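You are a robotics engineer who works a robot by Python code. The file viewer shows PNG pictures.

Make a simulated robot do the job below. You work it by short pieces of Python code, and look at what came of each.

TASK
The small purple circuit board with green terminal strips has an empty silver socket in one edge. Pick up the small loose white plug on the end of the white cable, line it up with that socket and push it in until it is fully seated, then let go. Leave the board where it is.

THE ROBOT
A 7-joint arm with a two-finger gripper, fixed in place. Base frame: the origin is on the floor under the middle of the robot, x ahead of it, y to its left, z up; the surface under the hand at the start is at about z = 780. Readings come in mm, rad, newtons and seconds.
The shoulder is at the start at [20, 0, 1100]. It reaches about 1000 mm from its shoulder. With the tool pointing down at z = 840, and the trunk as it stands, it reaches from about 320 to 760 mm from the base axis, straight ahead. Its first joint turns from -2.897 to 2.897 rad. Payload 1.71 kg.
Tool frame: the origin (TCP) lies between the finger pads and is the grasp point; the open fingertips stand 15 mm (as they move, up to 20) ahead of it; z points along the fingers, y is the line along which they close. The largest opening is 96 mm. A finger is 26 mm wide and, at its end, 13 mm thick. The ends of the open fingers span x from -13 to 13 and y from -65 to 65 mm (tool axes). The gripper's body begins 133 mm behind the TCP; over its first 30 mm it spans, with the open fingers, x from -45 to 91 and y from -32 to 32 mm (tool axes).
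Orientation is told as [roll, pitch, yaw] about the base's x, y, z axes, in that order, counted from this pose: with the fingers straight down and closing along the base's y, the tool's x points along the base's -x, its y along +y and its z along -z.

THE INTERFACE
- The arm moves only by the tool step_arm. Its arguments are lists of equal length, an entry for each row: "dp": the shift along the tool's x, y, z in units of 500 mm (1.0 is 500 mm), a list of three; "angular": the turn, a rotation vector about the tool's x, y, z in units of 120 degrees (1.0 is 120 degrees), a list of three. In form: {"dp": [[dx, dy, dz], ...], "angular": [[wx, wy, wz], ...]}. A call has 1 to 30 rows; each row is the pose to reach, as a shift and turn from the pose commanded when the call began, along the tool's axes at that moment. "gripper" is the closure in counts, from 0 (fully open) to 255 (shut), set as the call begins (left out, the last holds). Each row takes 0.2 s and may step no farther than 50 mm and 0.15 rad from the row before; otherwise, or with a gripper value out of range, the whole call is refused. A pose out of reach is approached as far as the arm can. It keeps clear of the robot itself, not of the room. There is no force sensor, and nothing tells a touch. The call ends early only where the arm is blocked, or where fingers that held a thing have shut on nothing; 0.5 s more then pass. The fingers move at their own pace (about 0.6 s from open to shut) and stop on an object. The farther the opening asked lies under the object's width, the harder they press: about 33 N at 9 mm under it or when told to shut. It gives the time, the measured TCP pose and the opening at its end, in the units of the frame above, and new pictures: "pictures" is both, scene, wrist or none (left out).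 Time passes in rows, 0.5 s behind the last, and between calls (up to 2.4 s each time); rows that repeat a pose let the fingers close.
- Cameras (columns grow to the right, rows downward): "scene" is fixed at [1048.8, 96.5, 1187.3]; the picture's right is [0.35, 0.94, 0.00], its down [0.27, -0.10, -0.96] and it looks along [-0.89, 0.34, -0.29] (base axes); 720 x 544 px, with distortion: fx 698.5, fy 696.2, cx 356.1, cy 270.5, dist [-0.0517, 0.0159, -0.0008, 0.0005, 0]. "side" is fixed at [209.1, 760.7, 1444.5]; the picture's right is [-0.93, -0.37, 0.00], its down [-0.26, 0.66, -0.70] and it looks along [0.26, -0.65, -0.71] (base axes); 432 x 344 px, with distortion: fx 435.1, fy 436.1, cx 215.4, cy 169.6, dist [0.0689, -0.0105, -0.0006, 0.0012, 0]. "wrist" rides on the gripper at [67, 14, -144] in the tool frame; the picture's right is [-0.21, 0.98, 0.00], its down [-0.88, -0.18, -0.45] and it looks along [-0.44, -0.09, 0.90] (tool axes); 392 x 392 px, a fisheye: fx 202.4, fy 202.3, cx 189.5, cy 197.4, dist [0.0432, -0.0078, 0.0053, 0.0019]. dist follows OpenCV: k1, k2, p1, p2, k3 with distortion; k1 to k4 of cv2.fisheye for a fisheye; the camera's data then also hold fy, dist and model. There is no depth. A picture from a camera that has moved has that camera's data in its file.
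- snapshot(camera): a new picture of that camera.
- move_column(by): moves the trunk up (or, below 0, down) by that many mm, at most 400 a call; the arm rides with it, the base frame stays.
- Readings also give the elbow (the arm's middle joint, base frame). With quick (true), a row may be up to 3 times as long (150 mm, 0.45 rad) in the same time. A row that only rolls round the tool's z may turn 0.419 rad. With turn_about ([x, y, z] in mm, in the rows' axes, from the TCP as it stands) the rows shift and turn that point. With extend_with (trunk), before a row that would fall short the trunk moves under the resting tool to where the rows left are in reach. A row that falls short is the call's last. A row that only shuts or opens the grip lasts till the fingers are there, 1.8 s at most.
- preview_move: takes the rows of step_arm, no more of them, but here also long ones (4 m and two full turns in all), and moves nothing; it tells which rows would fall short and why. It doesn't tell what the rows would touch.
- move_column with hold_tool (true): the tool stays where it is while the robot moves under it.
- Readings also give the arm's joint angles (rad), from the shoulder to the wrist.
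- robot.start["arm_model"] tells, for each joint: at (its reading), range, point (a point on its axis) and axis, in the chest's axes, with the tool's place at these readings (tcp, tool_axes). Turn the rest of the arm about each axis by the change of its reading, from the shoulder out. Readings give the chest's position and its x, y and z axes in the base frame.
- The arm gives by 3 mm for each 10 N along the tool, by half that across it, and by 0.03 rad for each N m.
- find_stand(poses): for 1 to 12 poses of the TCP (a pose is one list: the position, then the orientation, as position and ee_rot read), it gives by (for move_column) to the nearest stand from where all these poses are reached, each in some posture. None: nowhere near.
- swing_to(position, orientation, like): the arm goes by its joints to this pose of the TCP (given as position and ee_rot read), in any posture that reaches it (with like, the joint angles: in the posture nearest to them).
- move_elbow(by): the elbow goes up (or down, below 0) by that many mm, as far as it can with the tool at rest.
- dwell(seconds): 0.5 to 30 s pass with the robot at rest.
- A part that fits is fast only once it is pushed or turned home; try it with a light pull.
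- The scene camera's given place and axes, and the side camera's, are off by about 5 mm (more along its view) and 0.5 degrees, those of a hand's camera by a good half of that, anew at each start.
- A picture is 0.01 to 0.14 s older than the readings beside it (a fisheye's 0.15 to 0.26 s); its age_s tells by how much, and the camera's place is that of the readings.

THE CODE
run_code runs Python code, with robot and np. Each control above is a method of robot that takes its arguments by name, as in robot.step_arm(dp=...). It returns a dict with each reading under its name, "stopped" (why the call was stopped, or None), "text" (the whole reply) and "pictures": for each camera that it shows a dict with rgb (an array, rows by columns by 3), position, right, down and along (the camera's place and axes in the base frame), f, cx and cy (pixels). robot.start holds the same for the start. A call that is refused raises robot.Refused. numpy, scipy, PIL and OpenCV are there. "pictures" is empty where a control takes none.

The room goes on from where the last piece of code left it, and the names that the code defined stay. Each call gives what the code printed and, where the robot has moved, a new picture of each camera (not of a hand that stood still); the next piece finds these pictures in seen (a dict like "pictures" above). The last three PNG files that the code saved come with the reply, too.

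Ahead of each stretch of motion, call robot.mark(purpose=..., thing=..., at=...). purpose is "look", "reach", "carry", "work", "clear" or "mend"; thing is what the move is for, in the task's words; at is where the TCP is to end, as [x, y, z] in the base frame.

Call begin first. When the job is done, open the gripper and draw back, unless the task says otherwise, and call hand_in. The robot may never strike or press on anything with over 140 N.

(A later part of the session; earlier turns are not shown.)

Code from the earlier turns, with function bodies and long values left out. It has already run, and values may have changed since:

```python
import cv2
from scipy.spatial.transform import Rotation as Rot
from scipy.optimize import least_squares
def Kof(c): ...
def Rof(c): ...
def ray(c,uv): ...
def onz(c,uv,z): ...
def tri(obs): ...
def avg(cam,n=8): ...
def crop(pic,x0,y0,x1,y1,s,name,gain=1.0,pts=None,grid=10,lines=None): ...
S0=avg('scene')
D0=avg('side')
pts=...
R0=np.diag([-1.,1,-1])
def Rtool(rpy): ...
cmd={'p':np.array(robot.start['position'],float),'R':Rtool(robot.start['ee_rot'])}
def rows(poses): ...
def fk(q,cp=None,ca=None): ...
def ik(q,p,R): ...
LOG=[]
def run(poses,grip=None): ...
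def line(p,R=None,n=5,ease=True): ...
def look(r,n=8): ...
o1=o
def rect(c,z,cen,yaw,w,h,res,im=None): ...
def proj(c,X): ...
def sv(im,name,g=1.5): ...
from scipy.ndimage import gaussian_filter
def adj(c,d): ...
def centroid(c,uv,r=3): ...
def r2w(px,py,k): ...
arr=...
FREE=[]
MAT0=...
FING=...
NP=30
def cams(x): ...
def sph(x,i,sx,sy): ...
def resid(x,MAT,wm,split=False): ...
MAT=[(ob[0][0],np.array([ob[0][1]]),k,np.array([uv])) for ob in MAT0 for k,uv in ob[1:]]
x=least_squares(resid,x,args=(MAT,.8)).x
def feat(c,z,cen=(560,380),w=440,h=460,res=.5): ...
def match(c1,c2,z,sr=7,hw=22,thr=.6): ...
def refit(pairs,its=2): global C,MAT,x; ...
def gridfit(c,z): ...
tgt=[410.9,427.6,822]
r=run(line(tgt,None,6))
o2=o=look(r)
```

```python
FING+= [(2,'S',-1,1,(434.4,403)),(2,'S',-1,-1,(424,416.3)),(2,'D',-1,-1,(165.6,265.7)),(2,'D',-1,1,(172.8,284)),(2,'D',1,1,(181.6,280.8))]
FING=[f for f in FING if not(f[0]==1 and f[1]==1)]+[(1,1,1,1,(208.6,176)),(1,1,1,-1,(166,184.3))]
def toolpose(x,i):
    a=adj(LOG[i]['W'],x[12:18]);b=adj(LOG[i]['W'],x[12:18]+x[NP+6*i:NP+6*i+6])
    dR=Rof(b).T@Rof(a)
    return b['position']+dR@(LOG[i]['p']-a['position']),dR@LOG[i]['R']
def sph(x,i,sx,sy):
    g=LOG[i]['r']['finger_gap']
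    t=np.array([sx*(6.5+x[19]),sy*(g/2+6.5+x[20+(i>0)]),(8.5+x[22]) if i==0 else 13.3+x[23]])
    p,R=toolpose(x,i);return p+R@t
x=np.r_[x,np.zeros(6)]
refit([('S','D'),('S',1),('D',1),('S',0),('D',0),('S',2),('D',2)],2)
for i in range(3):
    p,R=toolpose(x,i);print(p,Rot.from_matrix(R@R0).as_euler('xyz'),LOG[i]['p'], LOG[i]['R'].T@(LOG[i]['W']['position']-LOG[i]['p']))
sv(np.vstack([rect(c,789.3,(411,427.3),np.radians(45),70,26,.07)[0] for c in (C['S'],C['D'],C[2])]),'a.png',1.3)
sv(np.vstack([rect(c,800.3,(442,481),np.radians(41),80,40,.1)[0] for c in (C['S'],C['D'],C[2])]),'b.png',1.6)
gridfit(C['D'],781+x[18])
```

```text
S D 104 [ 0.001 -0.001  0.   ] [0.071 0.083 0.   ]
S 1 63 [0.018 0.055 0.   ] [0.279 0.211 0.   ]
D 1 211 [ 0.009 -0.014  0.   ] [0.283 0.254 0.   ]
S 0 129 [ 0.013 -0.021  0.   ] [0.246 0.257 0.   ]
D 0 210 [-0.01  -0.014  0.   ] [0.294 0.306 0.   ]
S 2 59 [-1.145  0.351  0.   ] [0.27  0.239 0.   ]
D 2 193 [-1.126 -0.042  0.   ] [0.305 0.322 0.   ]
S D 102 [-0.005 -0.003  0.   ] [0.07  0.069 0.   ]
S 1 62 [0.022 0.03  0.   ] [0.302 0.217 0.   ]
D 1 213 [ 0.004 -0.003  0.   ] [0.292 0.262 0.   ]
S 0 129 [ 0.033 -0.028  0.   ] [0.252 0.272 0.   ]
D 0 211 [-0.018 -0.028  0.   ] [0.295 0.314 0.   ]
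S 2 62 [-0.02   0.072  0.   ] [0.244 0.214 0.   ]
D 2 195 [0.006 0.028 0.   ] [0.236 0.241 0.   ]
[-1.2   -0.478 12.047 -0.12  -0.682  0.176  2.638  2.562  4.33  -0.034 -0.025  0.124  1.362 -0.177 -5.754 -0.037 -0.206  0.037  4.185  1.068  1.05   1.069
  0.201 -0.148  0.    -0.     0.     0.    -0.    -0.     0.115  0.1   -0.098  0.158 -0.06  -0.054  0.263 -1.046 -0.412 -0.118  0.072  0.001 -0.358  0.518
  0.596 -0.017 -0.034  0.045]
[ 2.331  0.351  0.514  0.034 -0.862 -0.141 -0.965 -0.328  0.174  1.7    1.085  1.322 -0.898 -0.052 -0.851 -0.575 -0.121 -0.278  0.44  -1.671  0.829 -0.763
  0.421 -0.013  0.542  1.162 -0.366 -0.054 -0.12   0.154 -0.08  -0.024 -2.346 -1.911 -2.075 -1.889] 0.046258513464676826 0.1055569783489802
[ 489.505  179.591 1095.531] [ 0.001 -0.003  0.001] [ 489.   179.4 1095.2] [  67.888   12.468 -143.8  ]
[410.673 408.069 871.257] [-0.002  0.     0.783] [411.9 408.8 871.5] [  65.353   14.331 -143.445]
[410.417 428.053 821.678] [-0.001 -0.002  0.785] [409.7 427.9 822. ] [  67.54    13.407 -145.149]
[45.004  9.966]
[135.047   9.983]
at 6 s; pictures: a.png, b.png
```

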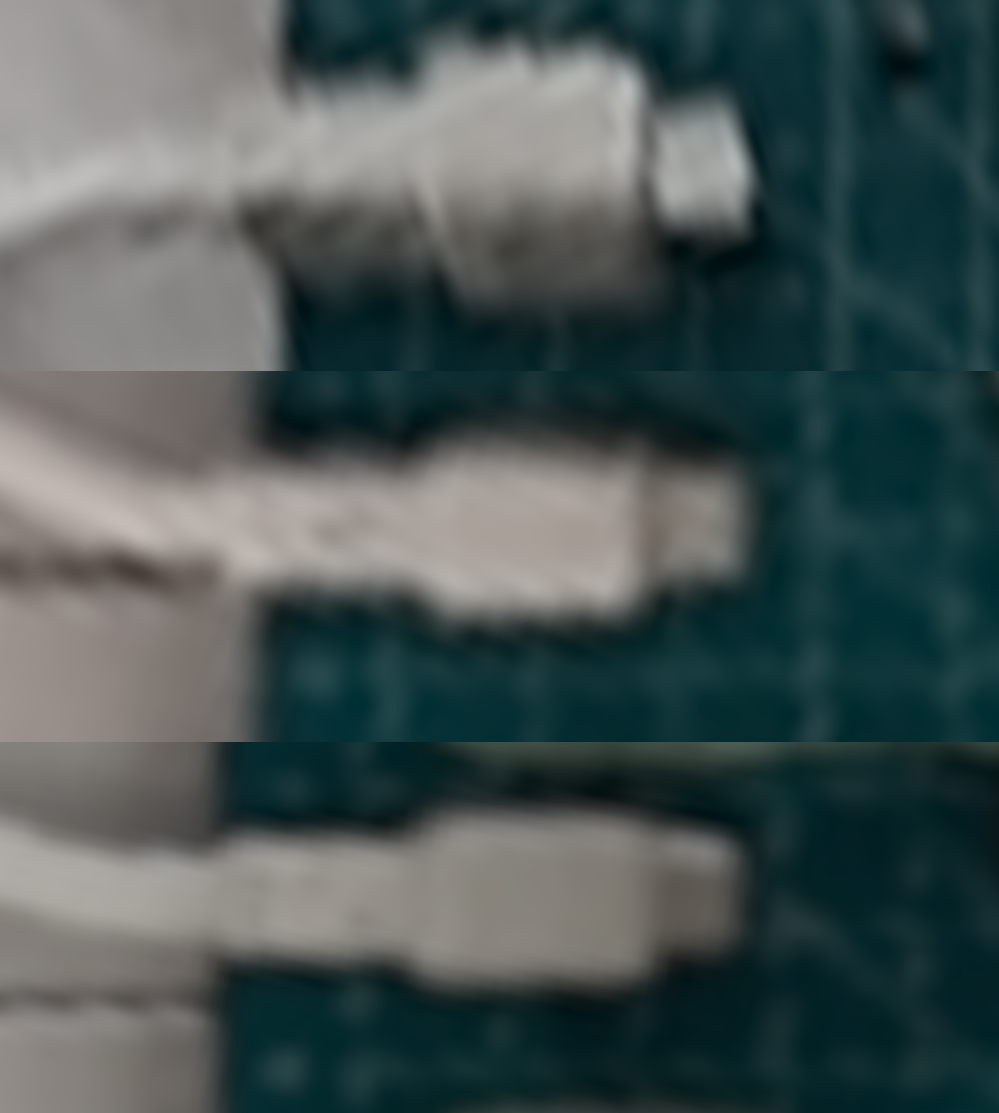

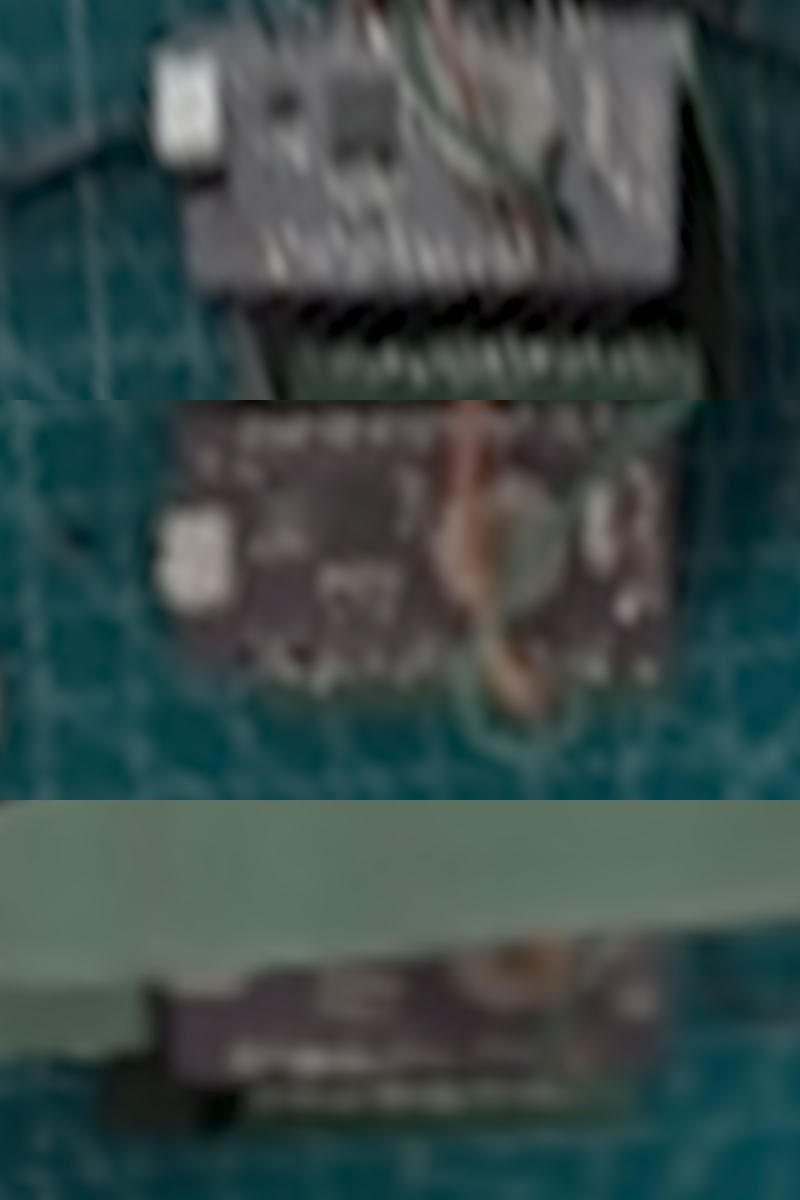

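```python
for o in LOG: print(o['cmd']['p'],o['p'],o['W']['position']-o['R']@[67,14,-144], Rot.from_matrix(Rof(o['W'])@o['R']).as_rotvec())
Rm=Rot.from_matrix([Rof(o['W'])@o['R'] for o in LOG]).mean().as_matrix();tm=np.array([67,14,-144.])
def toolpose(x,i):
    d=x[NP+6*i:NP+6*i+6];o=LOG[i]
    pm=(o['p']+o['cmd']['p']+o['W']['position']-o['R']@tm)/3
    return pm+d[:3],Rot.from_rotvec(np.radians(d[3:])).as_matrix()@o['R']
def wcam(x,p,R,W):
    c=dict(W);c['position']=p+R@tm;c['right'],c['down'],c['along']=Rm@R.T
    return adj(c,x[12:18])
def cams(x):
    C={'S':adj(S0,x[:6]),'D':adj(D0,x[6:12])}
    for i in range((len(x)-NP)//6): C[i]=wcam(x,*toolpose(x,i),LOG[i]['W'])
    return C
x=least_squares(resid,x,args=(MAT,.3),loss='soft_l1',f_scale=1.5).x
PAIRS=[('S','D'),('S',1),('D',1),('S',0),('D',0),('S',2),('D',2)]
refit(PAIRS,1)
for i in range(3):
    p,R=toolpose(x,i);print(p,Rot.from_matrix(R@R0).as_euler('xyz'),LOG[i]['p'],LOG[i]['cmd']['p'])
gridfit(C['D'],781+x[18])
def marks(im,res):
    im=np.ascontiguousarray(im);h,w=im.shape[:2]
    for a in range(-60,61,5):
        for l in range(-30,31,5):
            cv2.circle(im,(int(round(w/2+a/res)),int(round(h/2-l/res))),2 if (a or l) else 4,(255,0,0),-1)
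    return im
sv(np.vstack([marks(rect(c,789,(411,427.3),np.radians(45),70,26,.07)[0],.07) for c in (C['S'],C['D'],C[2])]),'a.png',1.3)
```

```text
[ 489.   179.4 1095.2] [ 489.   179.4 1095.2] [ 488.114  177.867 1095.   ] [ 0.329  0.408 -1.743]
[412. 410. 872.] [411.9 408.8 871.5] [412.833 410.198 870.948] [ 0.332  0.411 -1.743]
[410.9 427.6 822. ] [409.7 427.9 822. ] [409.733 427.098 823.148] [ 0.332  0.411 -1.745]
S D 103 [-0.004  0.002  0.   ] [0.069 0.078 0.   ]
S 1 61 [0.051 0.024 0.   ] [0.295 0.228 0.   ]
D 1 209 [-0.005 -0.032  0.   ] [0.293 0.257 0.   ]
S 0 129 [ 0.032 -0.037  0.   ] [0.257 0.261 0.   ]
D 0 211 [-0.015 -0.028  0.   ] [0.297 0.308 0.   ]
S 2 61 [-0.087 -0.019  0.   ] [0.241 0.221 0.   ]
D 2 194 [-0.001  0.015  0.   ] [0.23  0.237 0.   ]
[-1.156 -0.425 10.712 -0.114 -0.681  0.165  2.031  1.989  4.462 -0.019 -0.022  0.117  0.573  0.207 -5.592 -0.014 -0.203  0.032  4.139  0.672  1.014  1.182
 -0.034  0.101  0.    -0.     0.    -0.     0.    -0.     0.046  0.061  0.151  0.031 -0.026 -0.004 -0.544 -0.109 -0.517 -0.032  0.028  0.046  0.515  0.05
  0.263  0.011 -0.016 -0.034]
[ 1.272  0.291  0.093 -0.066 -0.161 -0.08  -0.136 -0.248 -0.699  0.482  0.176  0.265  0.262  0.132  0.355 -0.287 -0.486  0.583  0.145 -0.674  0.066  0.393
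 -0.255 -0.877 -0.264  0.321  0.219 -0.46   0.501 -0.13   0.084 -0.119 -0.501 -0.366 -0.19  -0.374] 0.04720157774993427 0.10373342949481998
[ 488.75   178.95  1095.285] [ 0.001 -0.     0.001] [ 489.   179.4 1095.2] [ 489.   179.4 1095.2]
[411.7   409.557 870.966] [-0.001 -0.001  0.785] [411.9 408.8 871.5] [412. 410. 872.]
[410.626 427.582 822.646] [-0.001 -0.002  0.783] [409.7 427.9 822. ] [410.9 427.6 822. ]
[45.     9.971]
[135.031   9.985]
at 6 s; pictures: a.png
```

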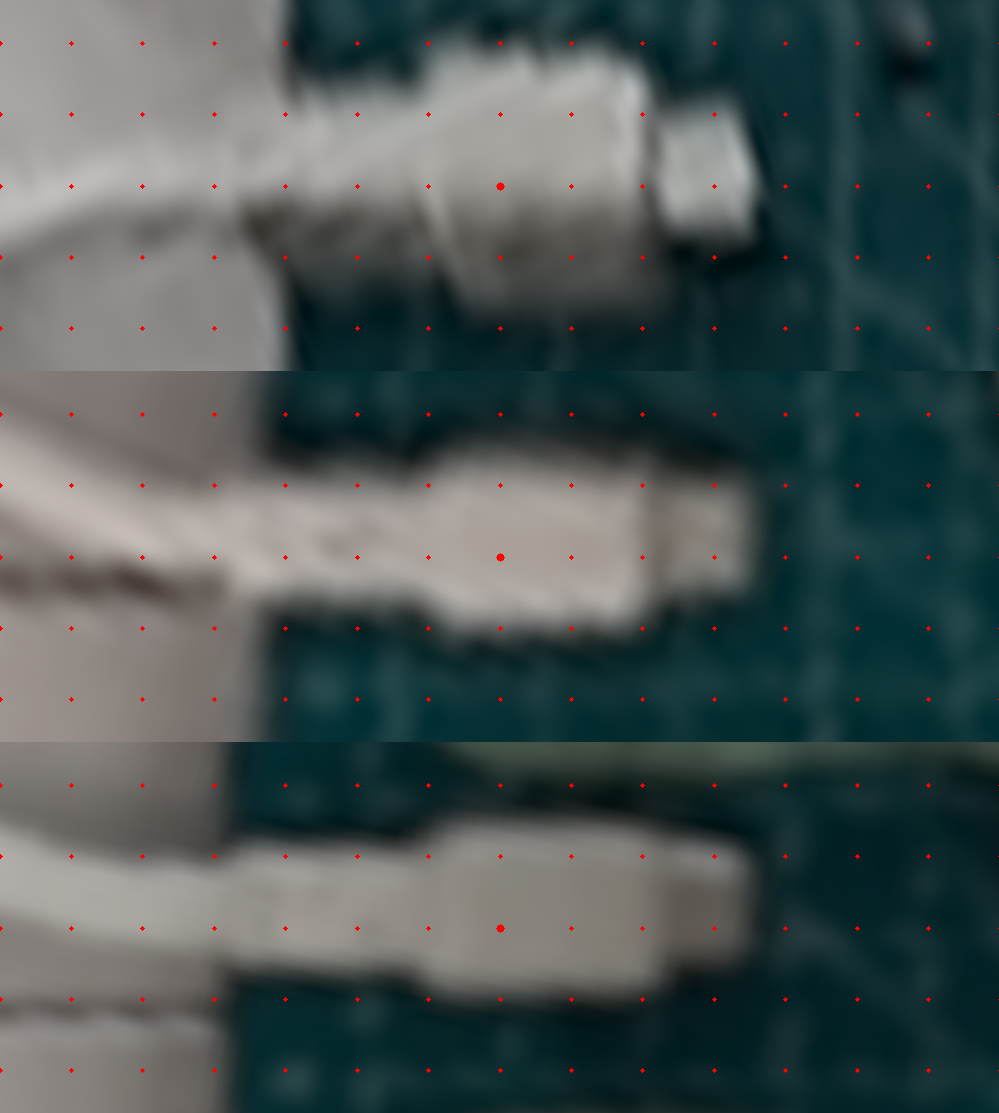

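```python
tgt=[409.7,427.4,805.0]
robot.mark(purpose='reach',thing='white plug',at=tgt)
r=run(line(tgt,None,4))
o3=o=look(r)
def addpose():
    global x,C
    i=len(LOG)-1;x=np.r_[x,np.zeros(NP+6*len(LOG)-len(x))];z=781+x[18]
    for it in range(2):
        C=cams(x);ms=[(onz(C[k],m[0],z),m[1]) for k in 'SD' for m in [match(C[k],C[i],z)] if m is not None]
        XX=np.vstack([m[0] for m in ms]);UU=np.vstack([m[1] for m in ms])
        def f(d):
            y=x.copy();y[-6:]=d
            return np.r_[(proj(wcam(y,*toolpose(y,i),LOG[i]['W']),XX)-UU).ravel()/.3,d/[1,1,1,.3,.3,.3]]
        x[-6:]=least_squares(f,x[-6:],loss='soft_l1',f_scale=1.5).x
    C=cams(x);p,R=toolpose(x,i);LOG[i]['pv'],LOG[i]['Rv']=p,R
    for k in 'SD': LOG[i][k+'c']=dict(C[k],rgb=LOG[i][k]['rgb'])
    LOG[i]['Wc']=C[i]
    print('visual tool pose',p,Rot.from_matrix(R@R0).as_euler('xyz',degrees=True),len(XX))
addpose()
crop(o['W'],140,130,270,260,8,'a.png',1.4)
crop(o['S'],390,380,480,445,14,'b.png',1.7)
crop(o['D'],145,245,205,305,15,'c.png',1.4)
```

```text
cmd [409.7 427.4 805. ] | None [408.9, 426.2, 806.6] [-0.001, -0.002, 0.784] gap 22.0 t 6.7 [-0.698, 0.908, 0.237, 1.63, -0.344, 0.634, 0.34] [18.6, 0.2, 1100.2]
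visual tool pose [408.842 425.706 807.564] [-0.077 -0.096 44.871] 242
at 7 s; pictures: scene, wrist, side, a.png, b.png, c.png
```

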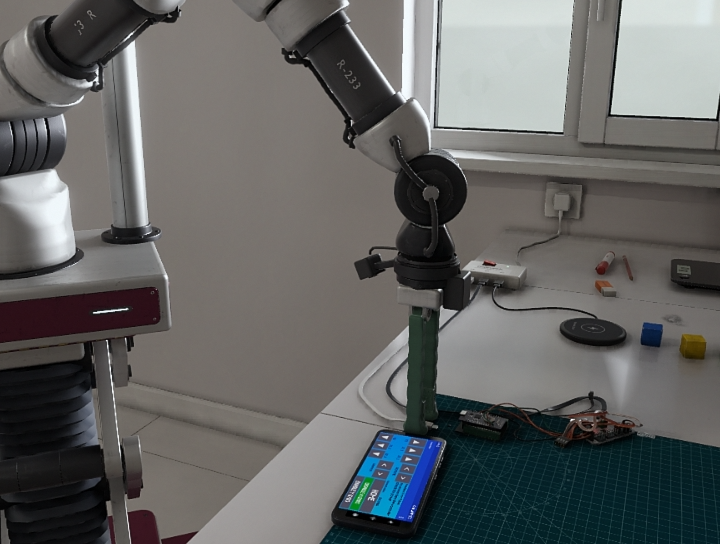

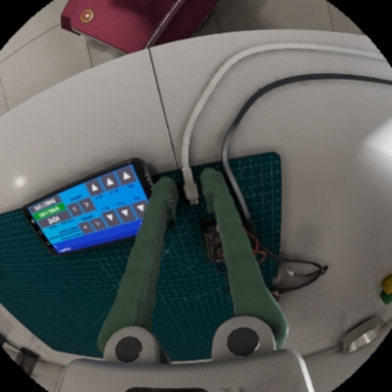

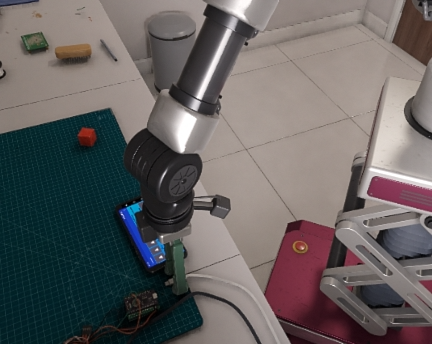

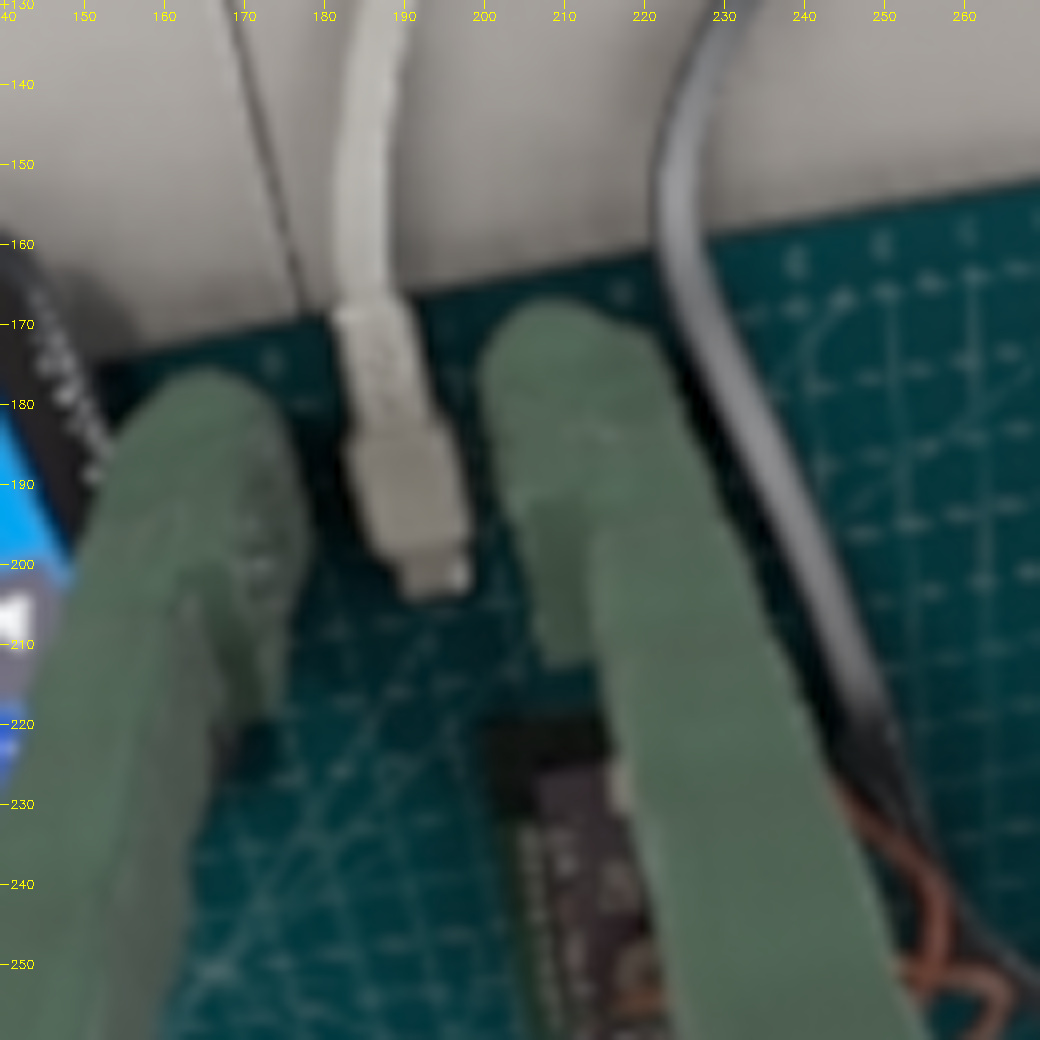

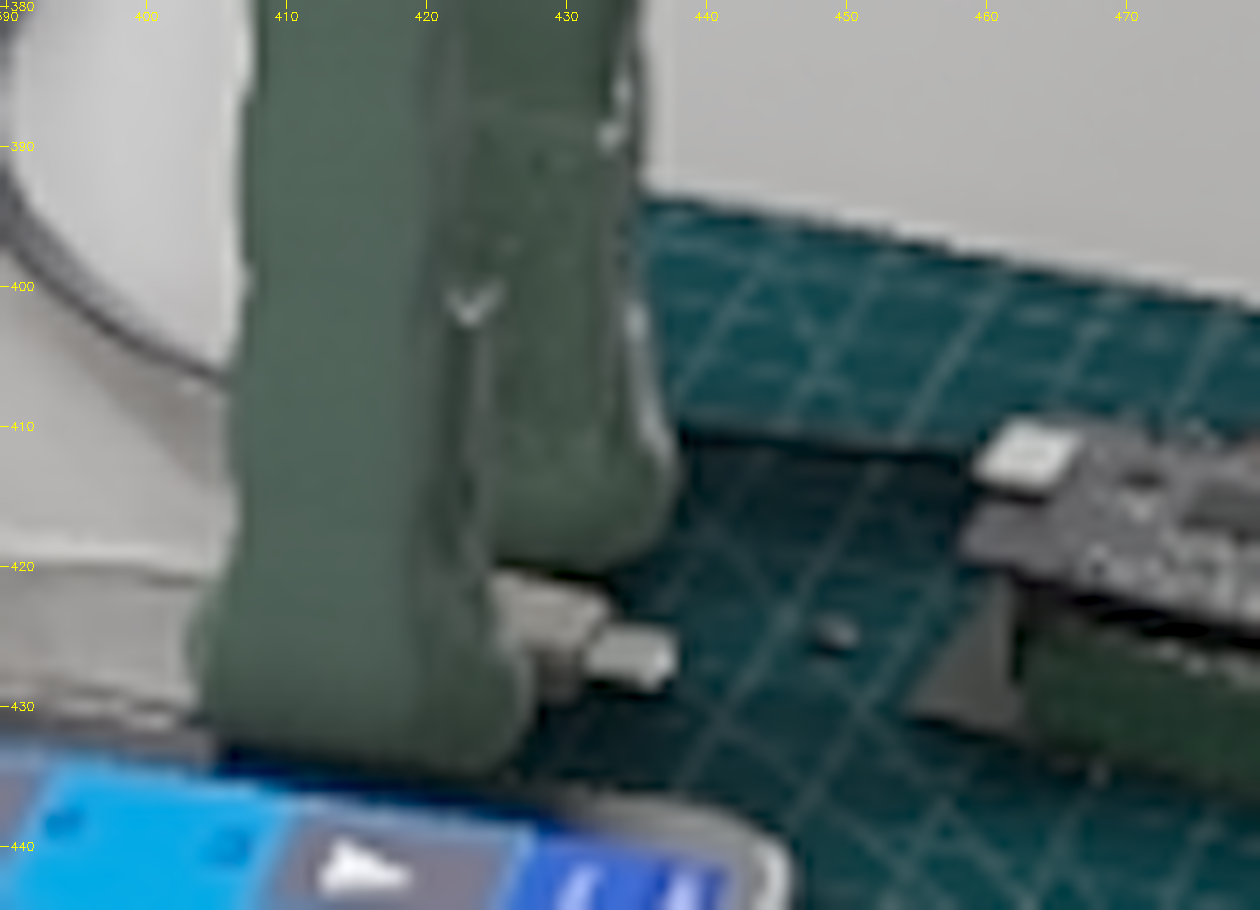

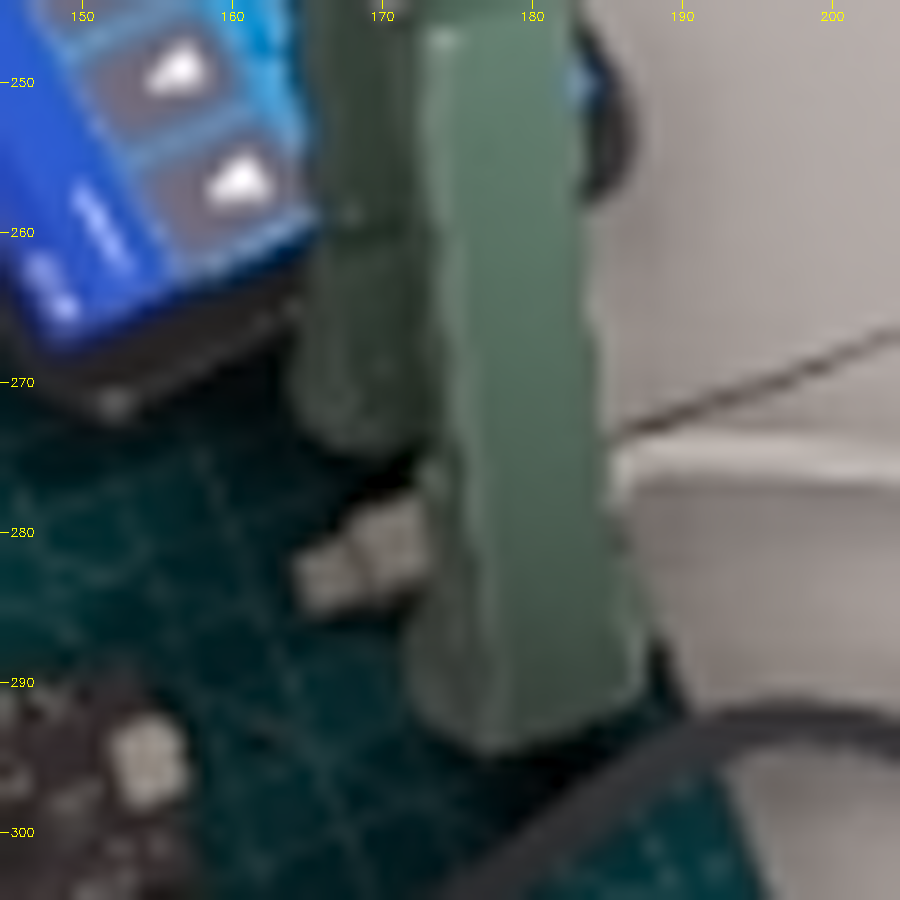

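```python
s=robot.snapshot(camera='wrist');print(s['text']);print(s.keys(),s['pictures']['wrist']['position']-o['R']@tm,s['pictures']['wrist']['age_s'])
print(o3['W']['position']-o['R']@tm)
o4=o=look(r);addpose()
for oo in LOG:
    print(fk(oo['r']['joint angles'],oo['r']['chest position'],oo['r']['chest axes'])[0],oo['cmd']['p'])
for i in (2,3):
  for sy in (1,-1): print(i,proj(C['S'],sph(x,i,-1,sy)),proj(C['D'],sph(x,i,-1,sy)))
```

```text
taken
dict_keys(['stopped', 'text', 'taken', 'pictures']) [409.233 426.598 806.848] 0.178
[409.233 426.598 806.848]
visual tool pose [408.852 425.69  807.563] [-0.074 -0.097 44.875] 243
[ 470.657  177.956 1105.004] [ 489.   179.4 1095.2]
[397.689 408.435 878.707] [412. 410. 872.]
[396.674 427.292 830.416] [410.9 427.6 822. ]
[395.51  426.307 813.239] [409.7 427.4 805. ]
[395.51  426.307 813.239] [409.7 427.4 805. ]
2 [[434.145 402.123]] [[173.301 283.87 ]]
2 [[423.736 416.621]] [[165.819 265.24 ]]
3 [[431.439 413.446]] [[175.392 288.057]]
3 [[420.98  428.301]] [[167.963 269.562]]
at 7 s; pictures: none, as the robot has not moved
```

```python
for i,oo in enumerate(LOG):
    p,R,_=fk(oo['r']['joint angles'],oo['r']['chest position'],oo['r']['chest axes'])
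    print(p,Rot.from_matrix(R@R0).as_euler('xyz'),toolpose(x,i)[0]-p,oo['r']['chest axes'],oo['r']['elbow'],_[3])
print(r['text'])
c=seen['wrist'];print(c['position']-o['R']@tm)
print(np.abs(seen['scene']['rgb']-o['S']['rgb'])[200:440,380:470].mean())
```

```text
[ 470.657  177.956 1105.004] [-0.001 -0.017  0.001] [18.093  0.994 -9.719] [[0.9999, 0.0005, -0.0166], [-0.0005, 1.0, 0.0], [0.0166, 0.0, 0.9999]] [175.2, 44.3, 1470.7] [ 173.48    46.048 1472.066]
[397.689 408.435 878.707] [-0.014 -0.012  0.783] [14.011  1.122 -7.741] [[0.9999, 0.0003, -0.0166], [-0.0003, 1.0, -0.0001], [0.0166, 0.0001, 0.9999]] [261.4, 193.1, 1359.2] [ 260.597  193.139 1362.253]
[396.674 427.292 830.416] [-0.014 -0.013  0.785] [13.952  0.291 -7.77 ] [[0.9999, 0.0001, -0.0167], [-0.0001, 1.0, -0.0001], [0.0167, 0.0001, 0.9999]] [270.0, 220.9, 1325.4] [ 271.718  220.267 1328.246]
[395.51  426.307 813.239] [-0.014 -0.012  0.785] [13.332 -0.602 -5.674] [[0.9999, 0.0001, -0.0167], [-0.0001, 1.0, -0.0003], [0.0167, 0.0003, 0.9999]] [275.9, 228.8, 1319.3] [ 275.263  226.002 1318.677]
[395.51  426.307 813.239] [-0.014 -0.012  0.785] [13.341 -0.617 -5.676] [[0.9999, 0.0001, -0.0167], [-0.0001, 1.0, -0.0003], [0.0167, 0.0003, 0.9999]] [275.9, 228.8, 1319.3] [ 275.263  226.002 1318.677]
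time: 6.7
position: [408.9, 426.2, 806.6]
ee_rot: [-0.001, -0.002, 0.784]
finger_gap: 22.0
joint angles: [-0.698, 0.908, 0.237, 1.63, -0.344, 0.634, 0.34]
elbow: [275.9, 228.8, 1319.3]
joints allow a turn about the tool's z of: [3.665, -3.84]
trunk travel left (down, up): [-178.0, 207.0]
chest position: [18.6, 0.2, 1100.2]
chest axes: [[0.9999, 0.0001, -0.0167], [-0.0001, 1.0, -0.0003], [0.0167, 0.0003, 0.9999]]
[409.233 426.598 806.848]
0.6501659
at 7 s; pictures: none, as the robot has not moved
```

```python
tgt=[410.2,428.5,804.2]
robot.mark(purpose='reach',thing='white plug',at=tgt)
r=run(line(tgt,None,2),grip=213)
o5=o=look(r);addpose()
crop(o['W'],140,130,270,260,8,'a.png',1.4)
crop(o['S'],390,380,480,445,14,'b.png',1.7)
print(fk(r['joint angles'],r['chest position'],r['chest axes'])[0],r['chest axes'])
```

```text
cmd [410.2 428.5 804.2] | None [409.5, 425.8, 805.3] [0.0, 0.001, 0.782] gap 16.1 t 7.4 [-0.696, 0.909, 0.239, 1.627, -0.342, 0.637, 0.339] [18.7, -0.0, 1100.2]
visual tool pose [408.585 425.804 806.539] [ 0.006 -0.04  44.898] 242
[395.919 426.521 813.565] [[0.9999, 0.0001, -0.0167], [-0.0001, 1.0, -0.0001], [0.0167, 0.0001, 0.9999]]
at 7 s; pictures: scene, wrist, side, a.png, b.png
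```

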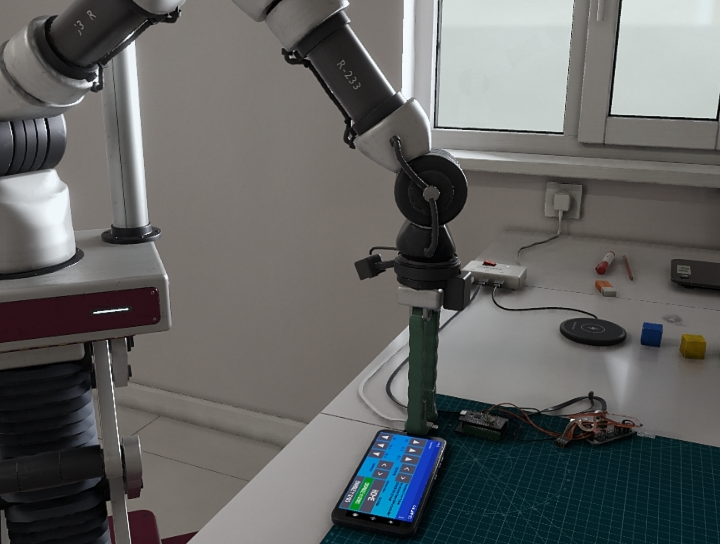

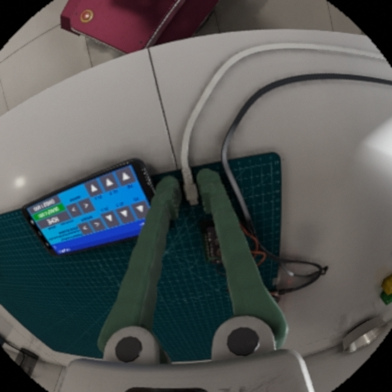

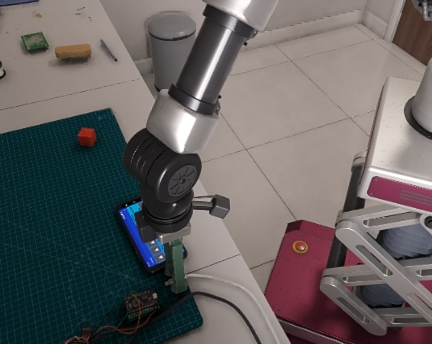

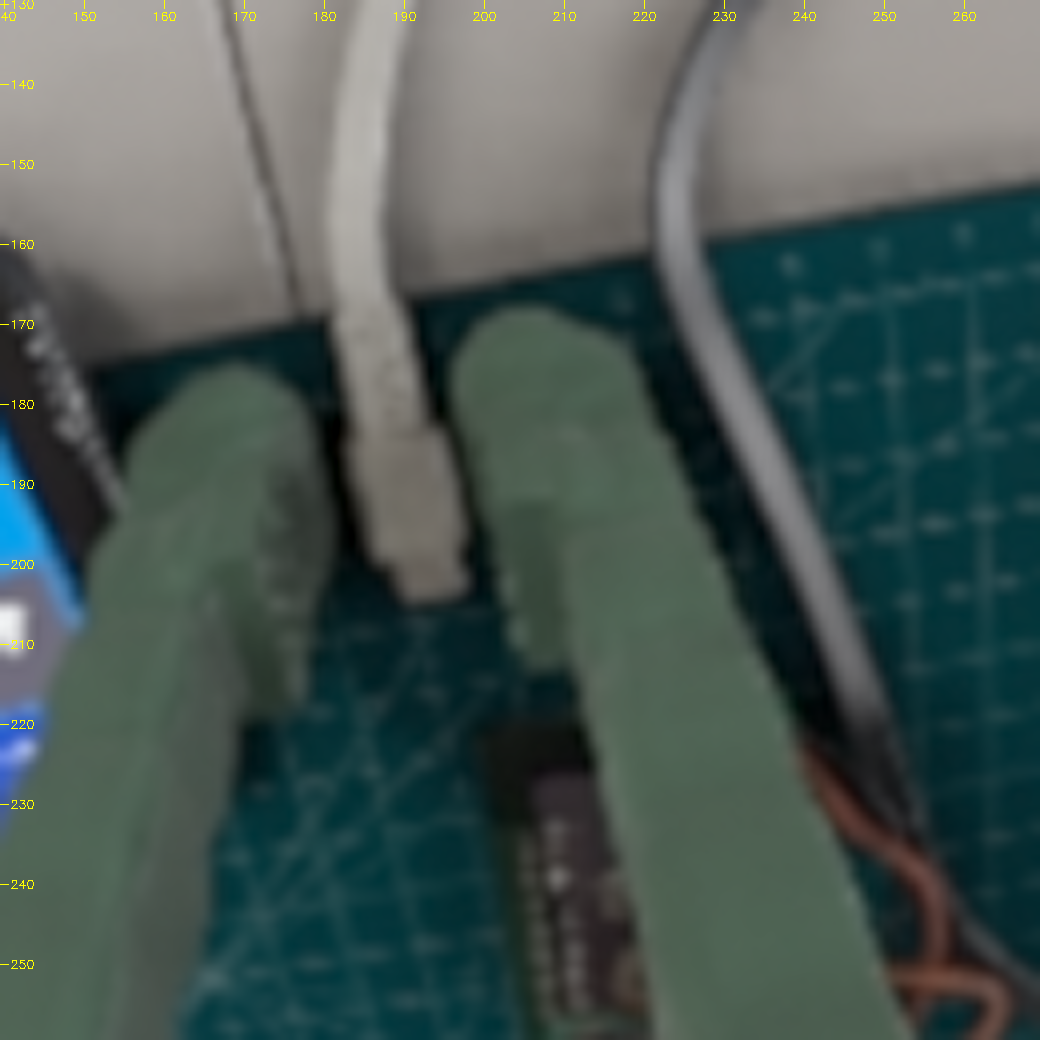

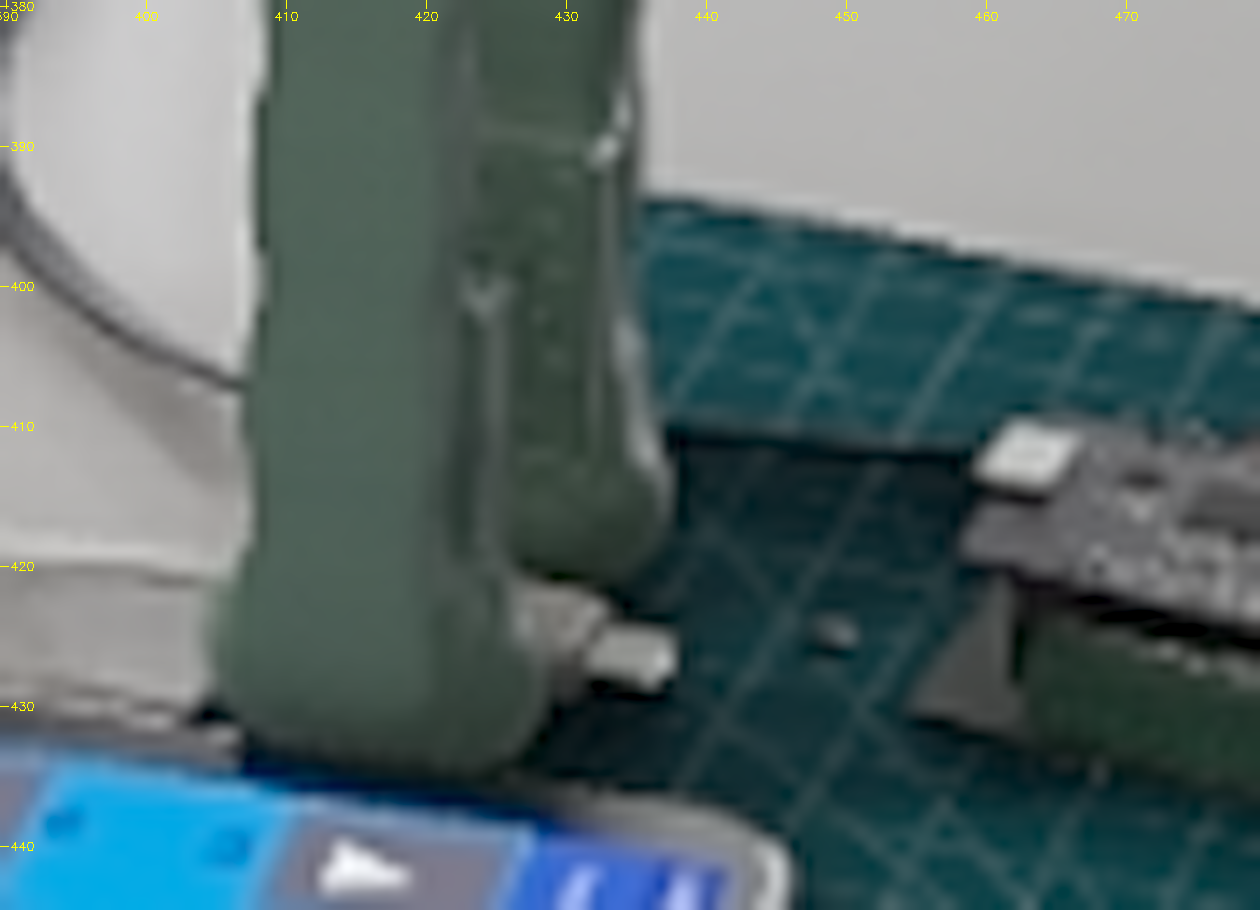

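```python
tgt=cmd['p']+[0.8,1.1,-1.1]
robot.mark(purpose='reach',thing='white plug',at=[409.5,427,805])
r=run(line(tgt,None,2))
o6=o=look(r,4);addpose()
if abs(o['pv'][2]-805.3)<0.8 and np.hypot(*(o['pv'][:2]-[409.4,427.2]))<1.6:
    r=run(line(cmd['p'],None,1),grip=255)
    o7=o=look(r);addpose()
crop(o['W'],140,130,270,260,8,'a.png',1.4)
crop(o['S'],390,380,480,445,14,'b.png',1.7)
crop(o['D'],145,245,205,305,15,'c.png',1.4)
```

```text
cmd [411.  429.6 803.1] | None [410.8, 428.0, 805.4] [0.0, 0.0, 0.783] gap 15.6 t 8.1 [-0.698, 0.913, 0.239, 1.62, -0.342, 0.641, 0.339] [18.5, -0.2, 1100.2]
visual tool pose [409.72  427.751 805.489] [-0.046  0.004 44.831] 241
cmd [411.  429.6 803.1] | None [410.0, 428.6, 810.2] [-0.001, -0.004, 0.781] gap 0.2 t 8.6 [-0.695, 0.906, 0.243, 1.618, -0.339, 0.648, 0.335] [18.1, -0.4, 1100.3]
visual tool pose [410.479 429.251 809.369] [ 0.075 -0.198 44.838] 233
at 9 s; pictures: scene, wrist, side, a.png, b.png, c.png
```

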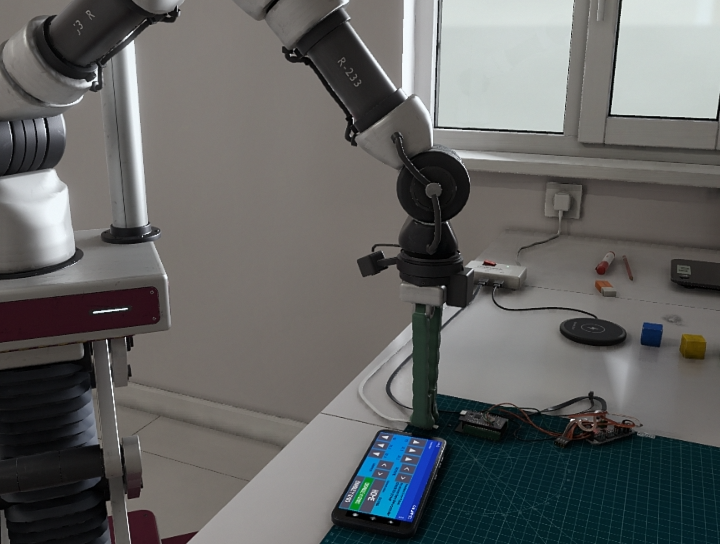

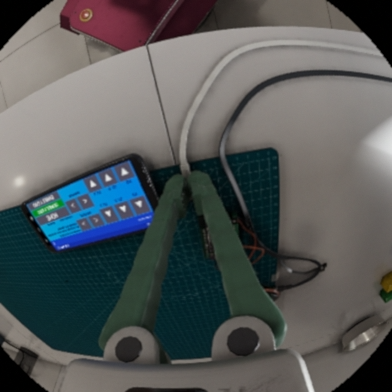

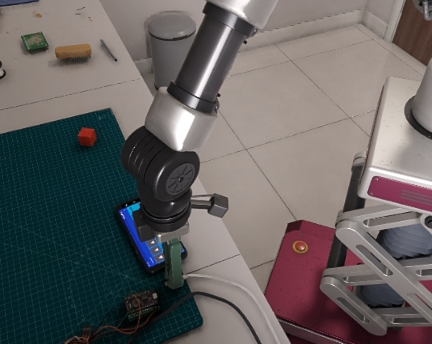

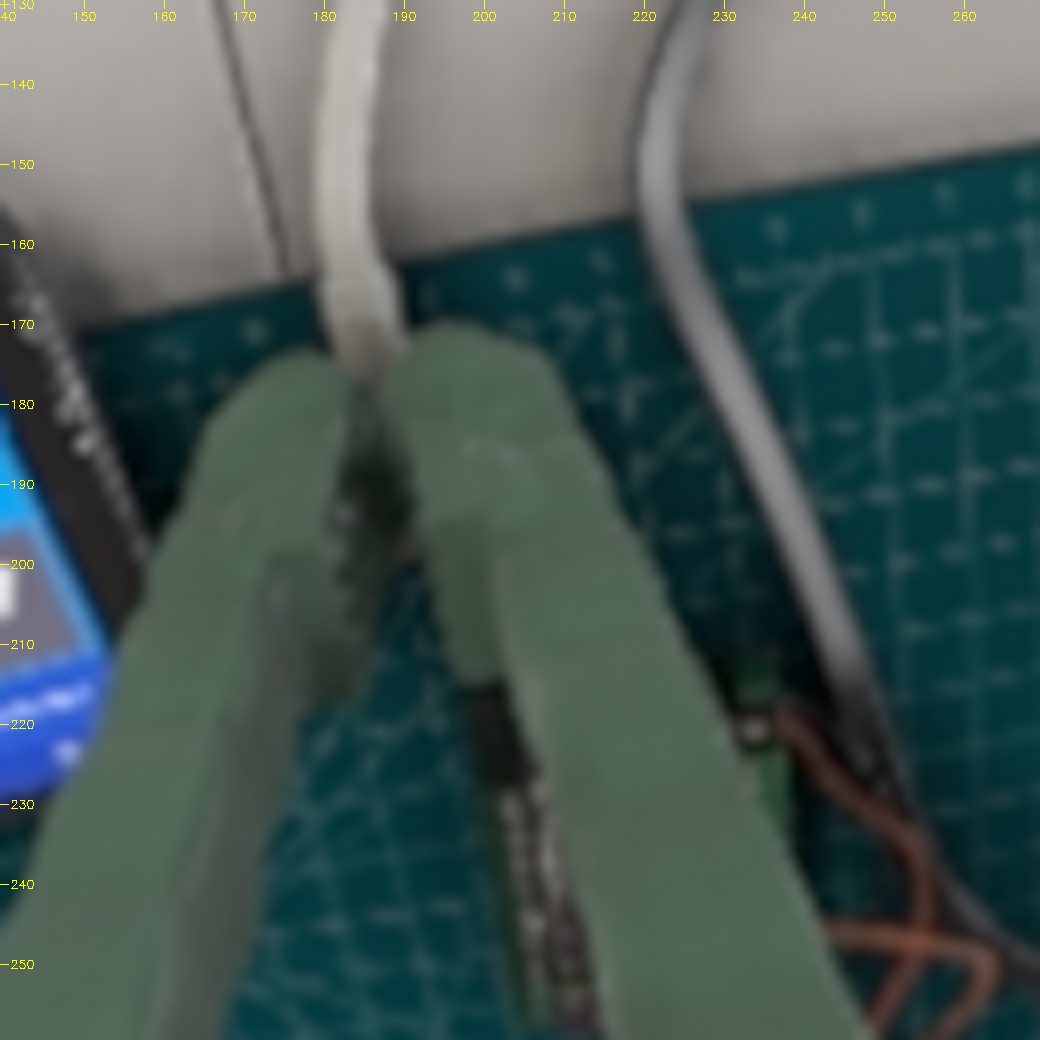

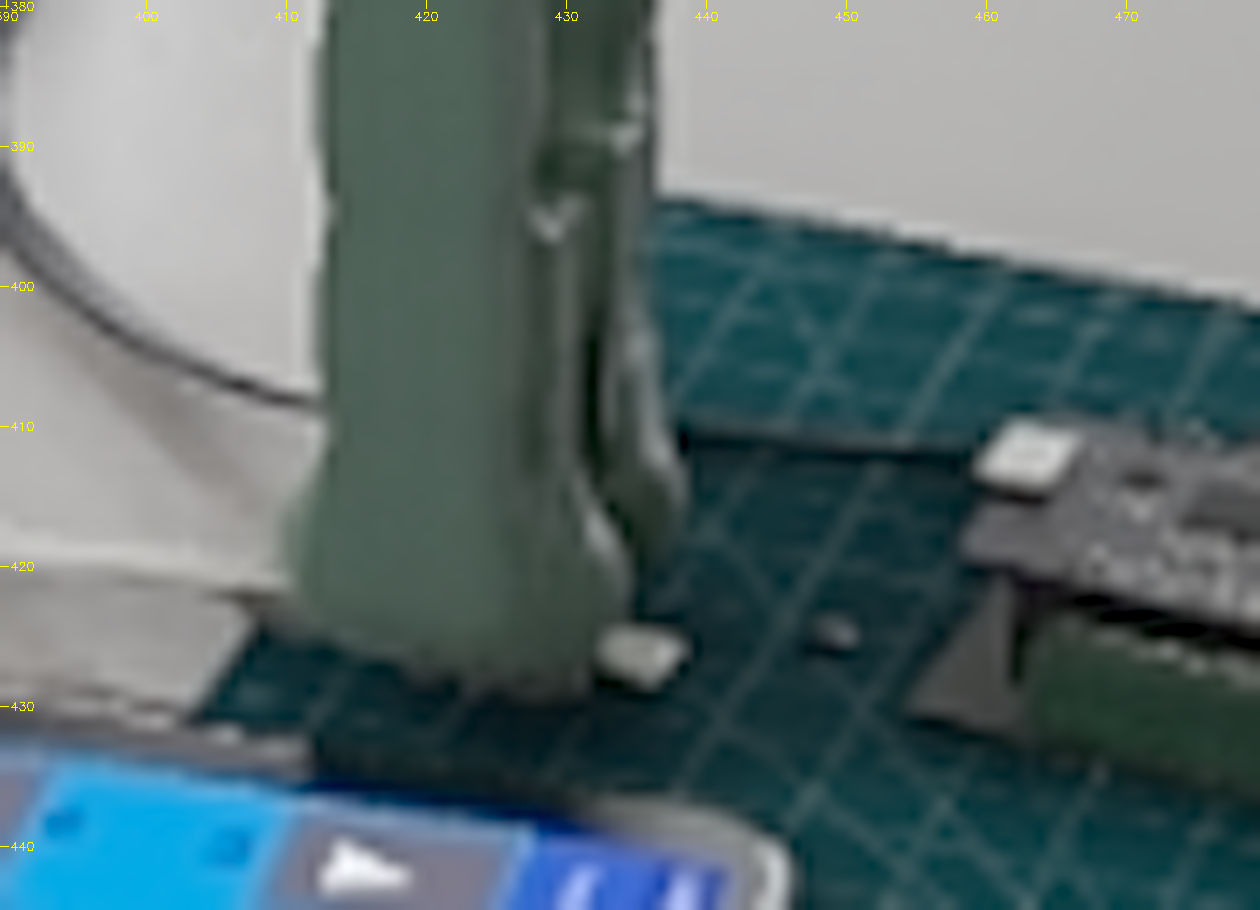

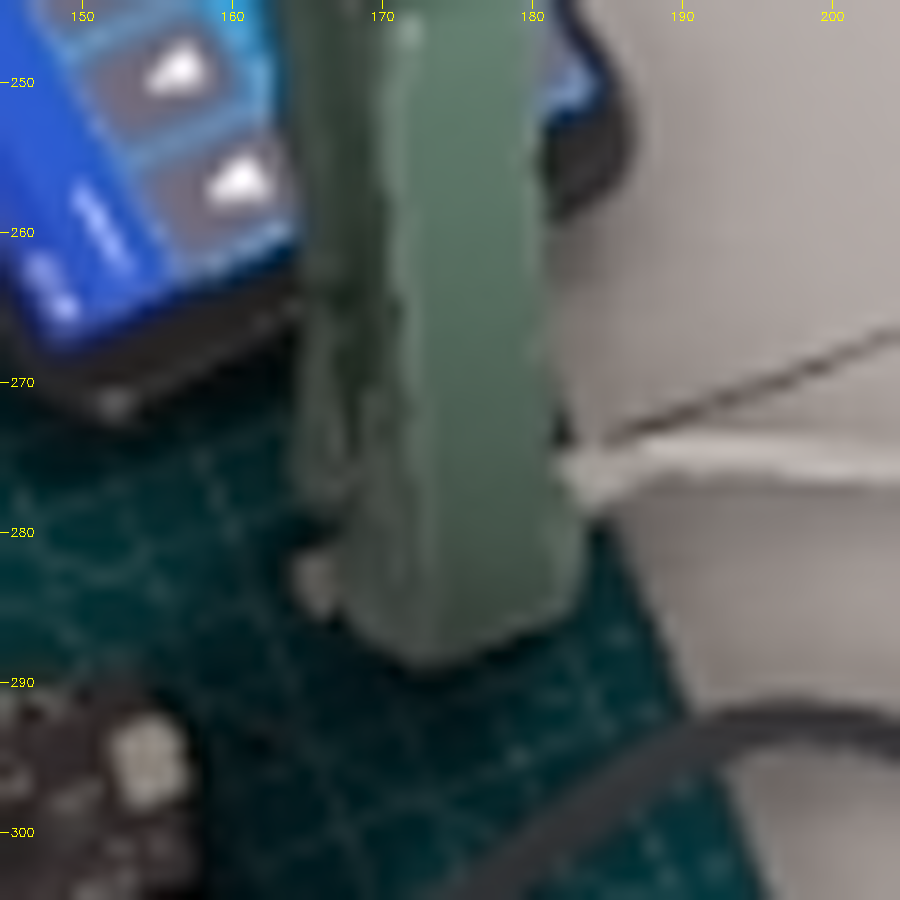

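```python
robot.mark(purpose='mend',thing='white plug',at=[409.5,427.4,803])
r=run(line(cmd['p']+[0,0,-3.0],None,4),grip=209)
o8=o=look(r);addpose()
def show(o):
    crop(o['W'],140,130,270,260,8,'a.png',1.4)
    crop(o['S'],390,380,480,445,14,'b.png',1.7)
    crop(o['D'],145,245,205,305,15,'c.png',1.4)
show(o)
```

```text
cmd [411.  429.6 800.1] | None [409.6, 428.4, 804.6] [0.001, -0.005, 0.781] gap 17.2 t 9.8 [-0.696, 0.913, 0.239, 1.623, -0.342, 0.632, 0.339] [18.1, -0.5, 1100.3]
visual tool pose [409.872 427.768 805.585] [ 0.142 -0.321 44.863] 237
at 11 s; pictures: scene, wrist, side, a.png, b.png, c.png
```

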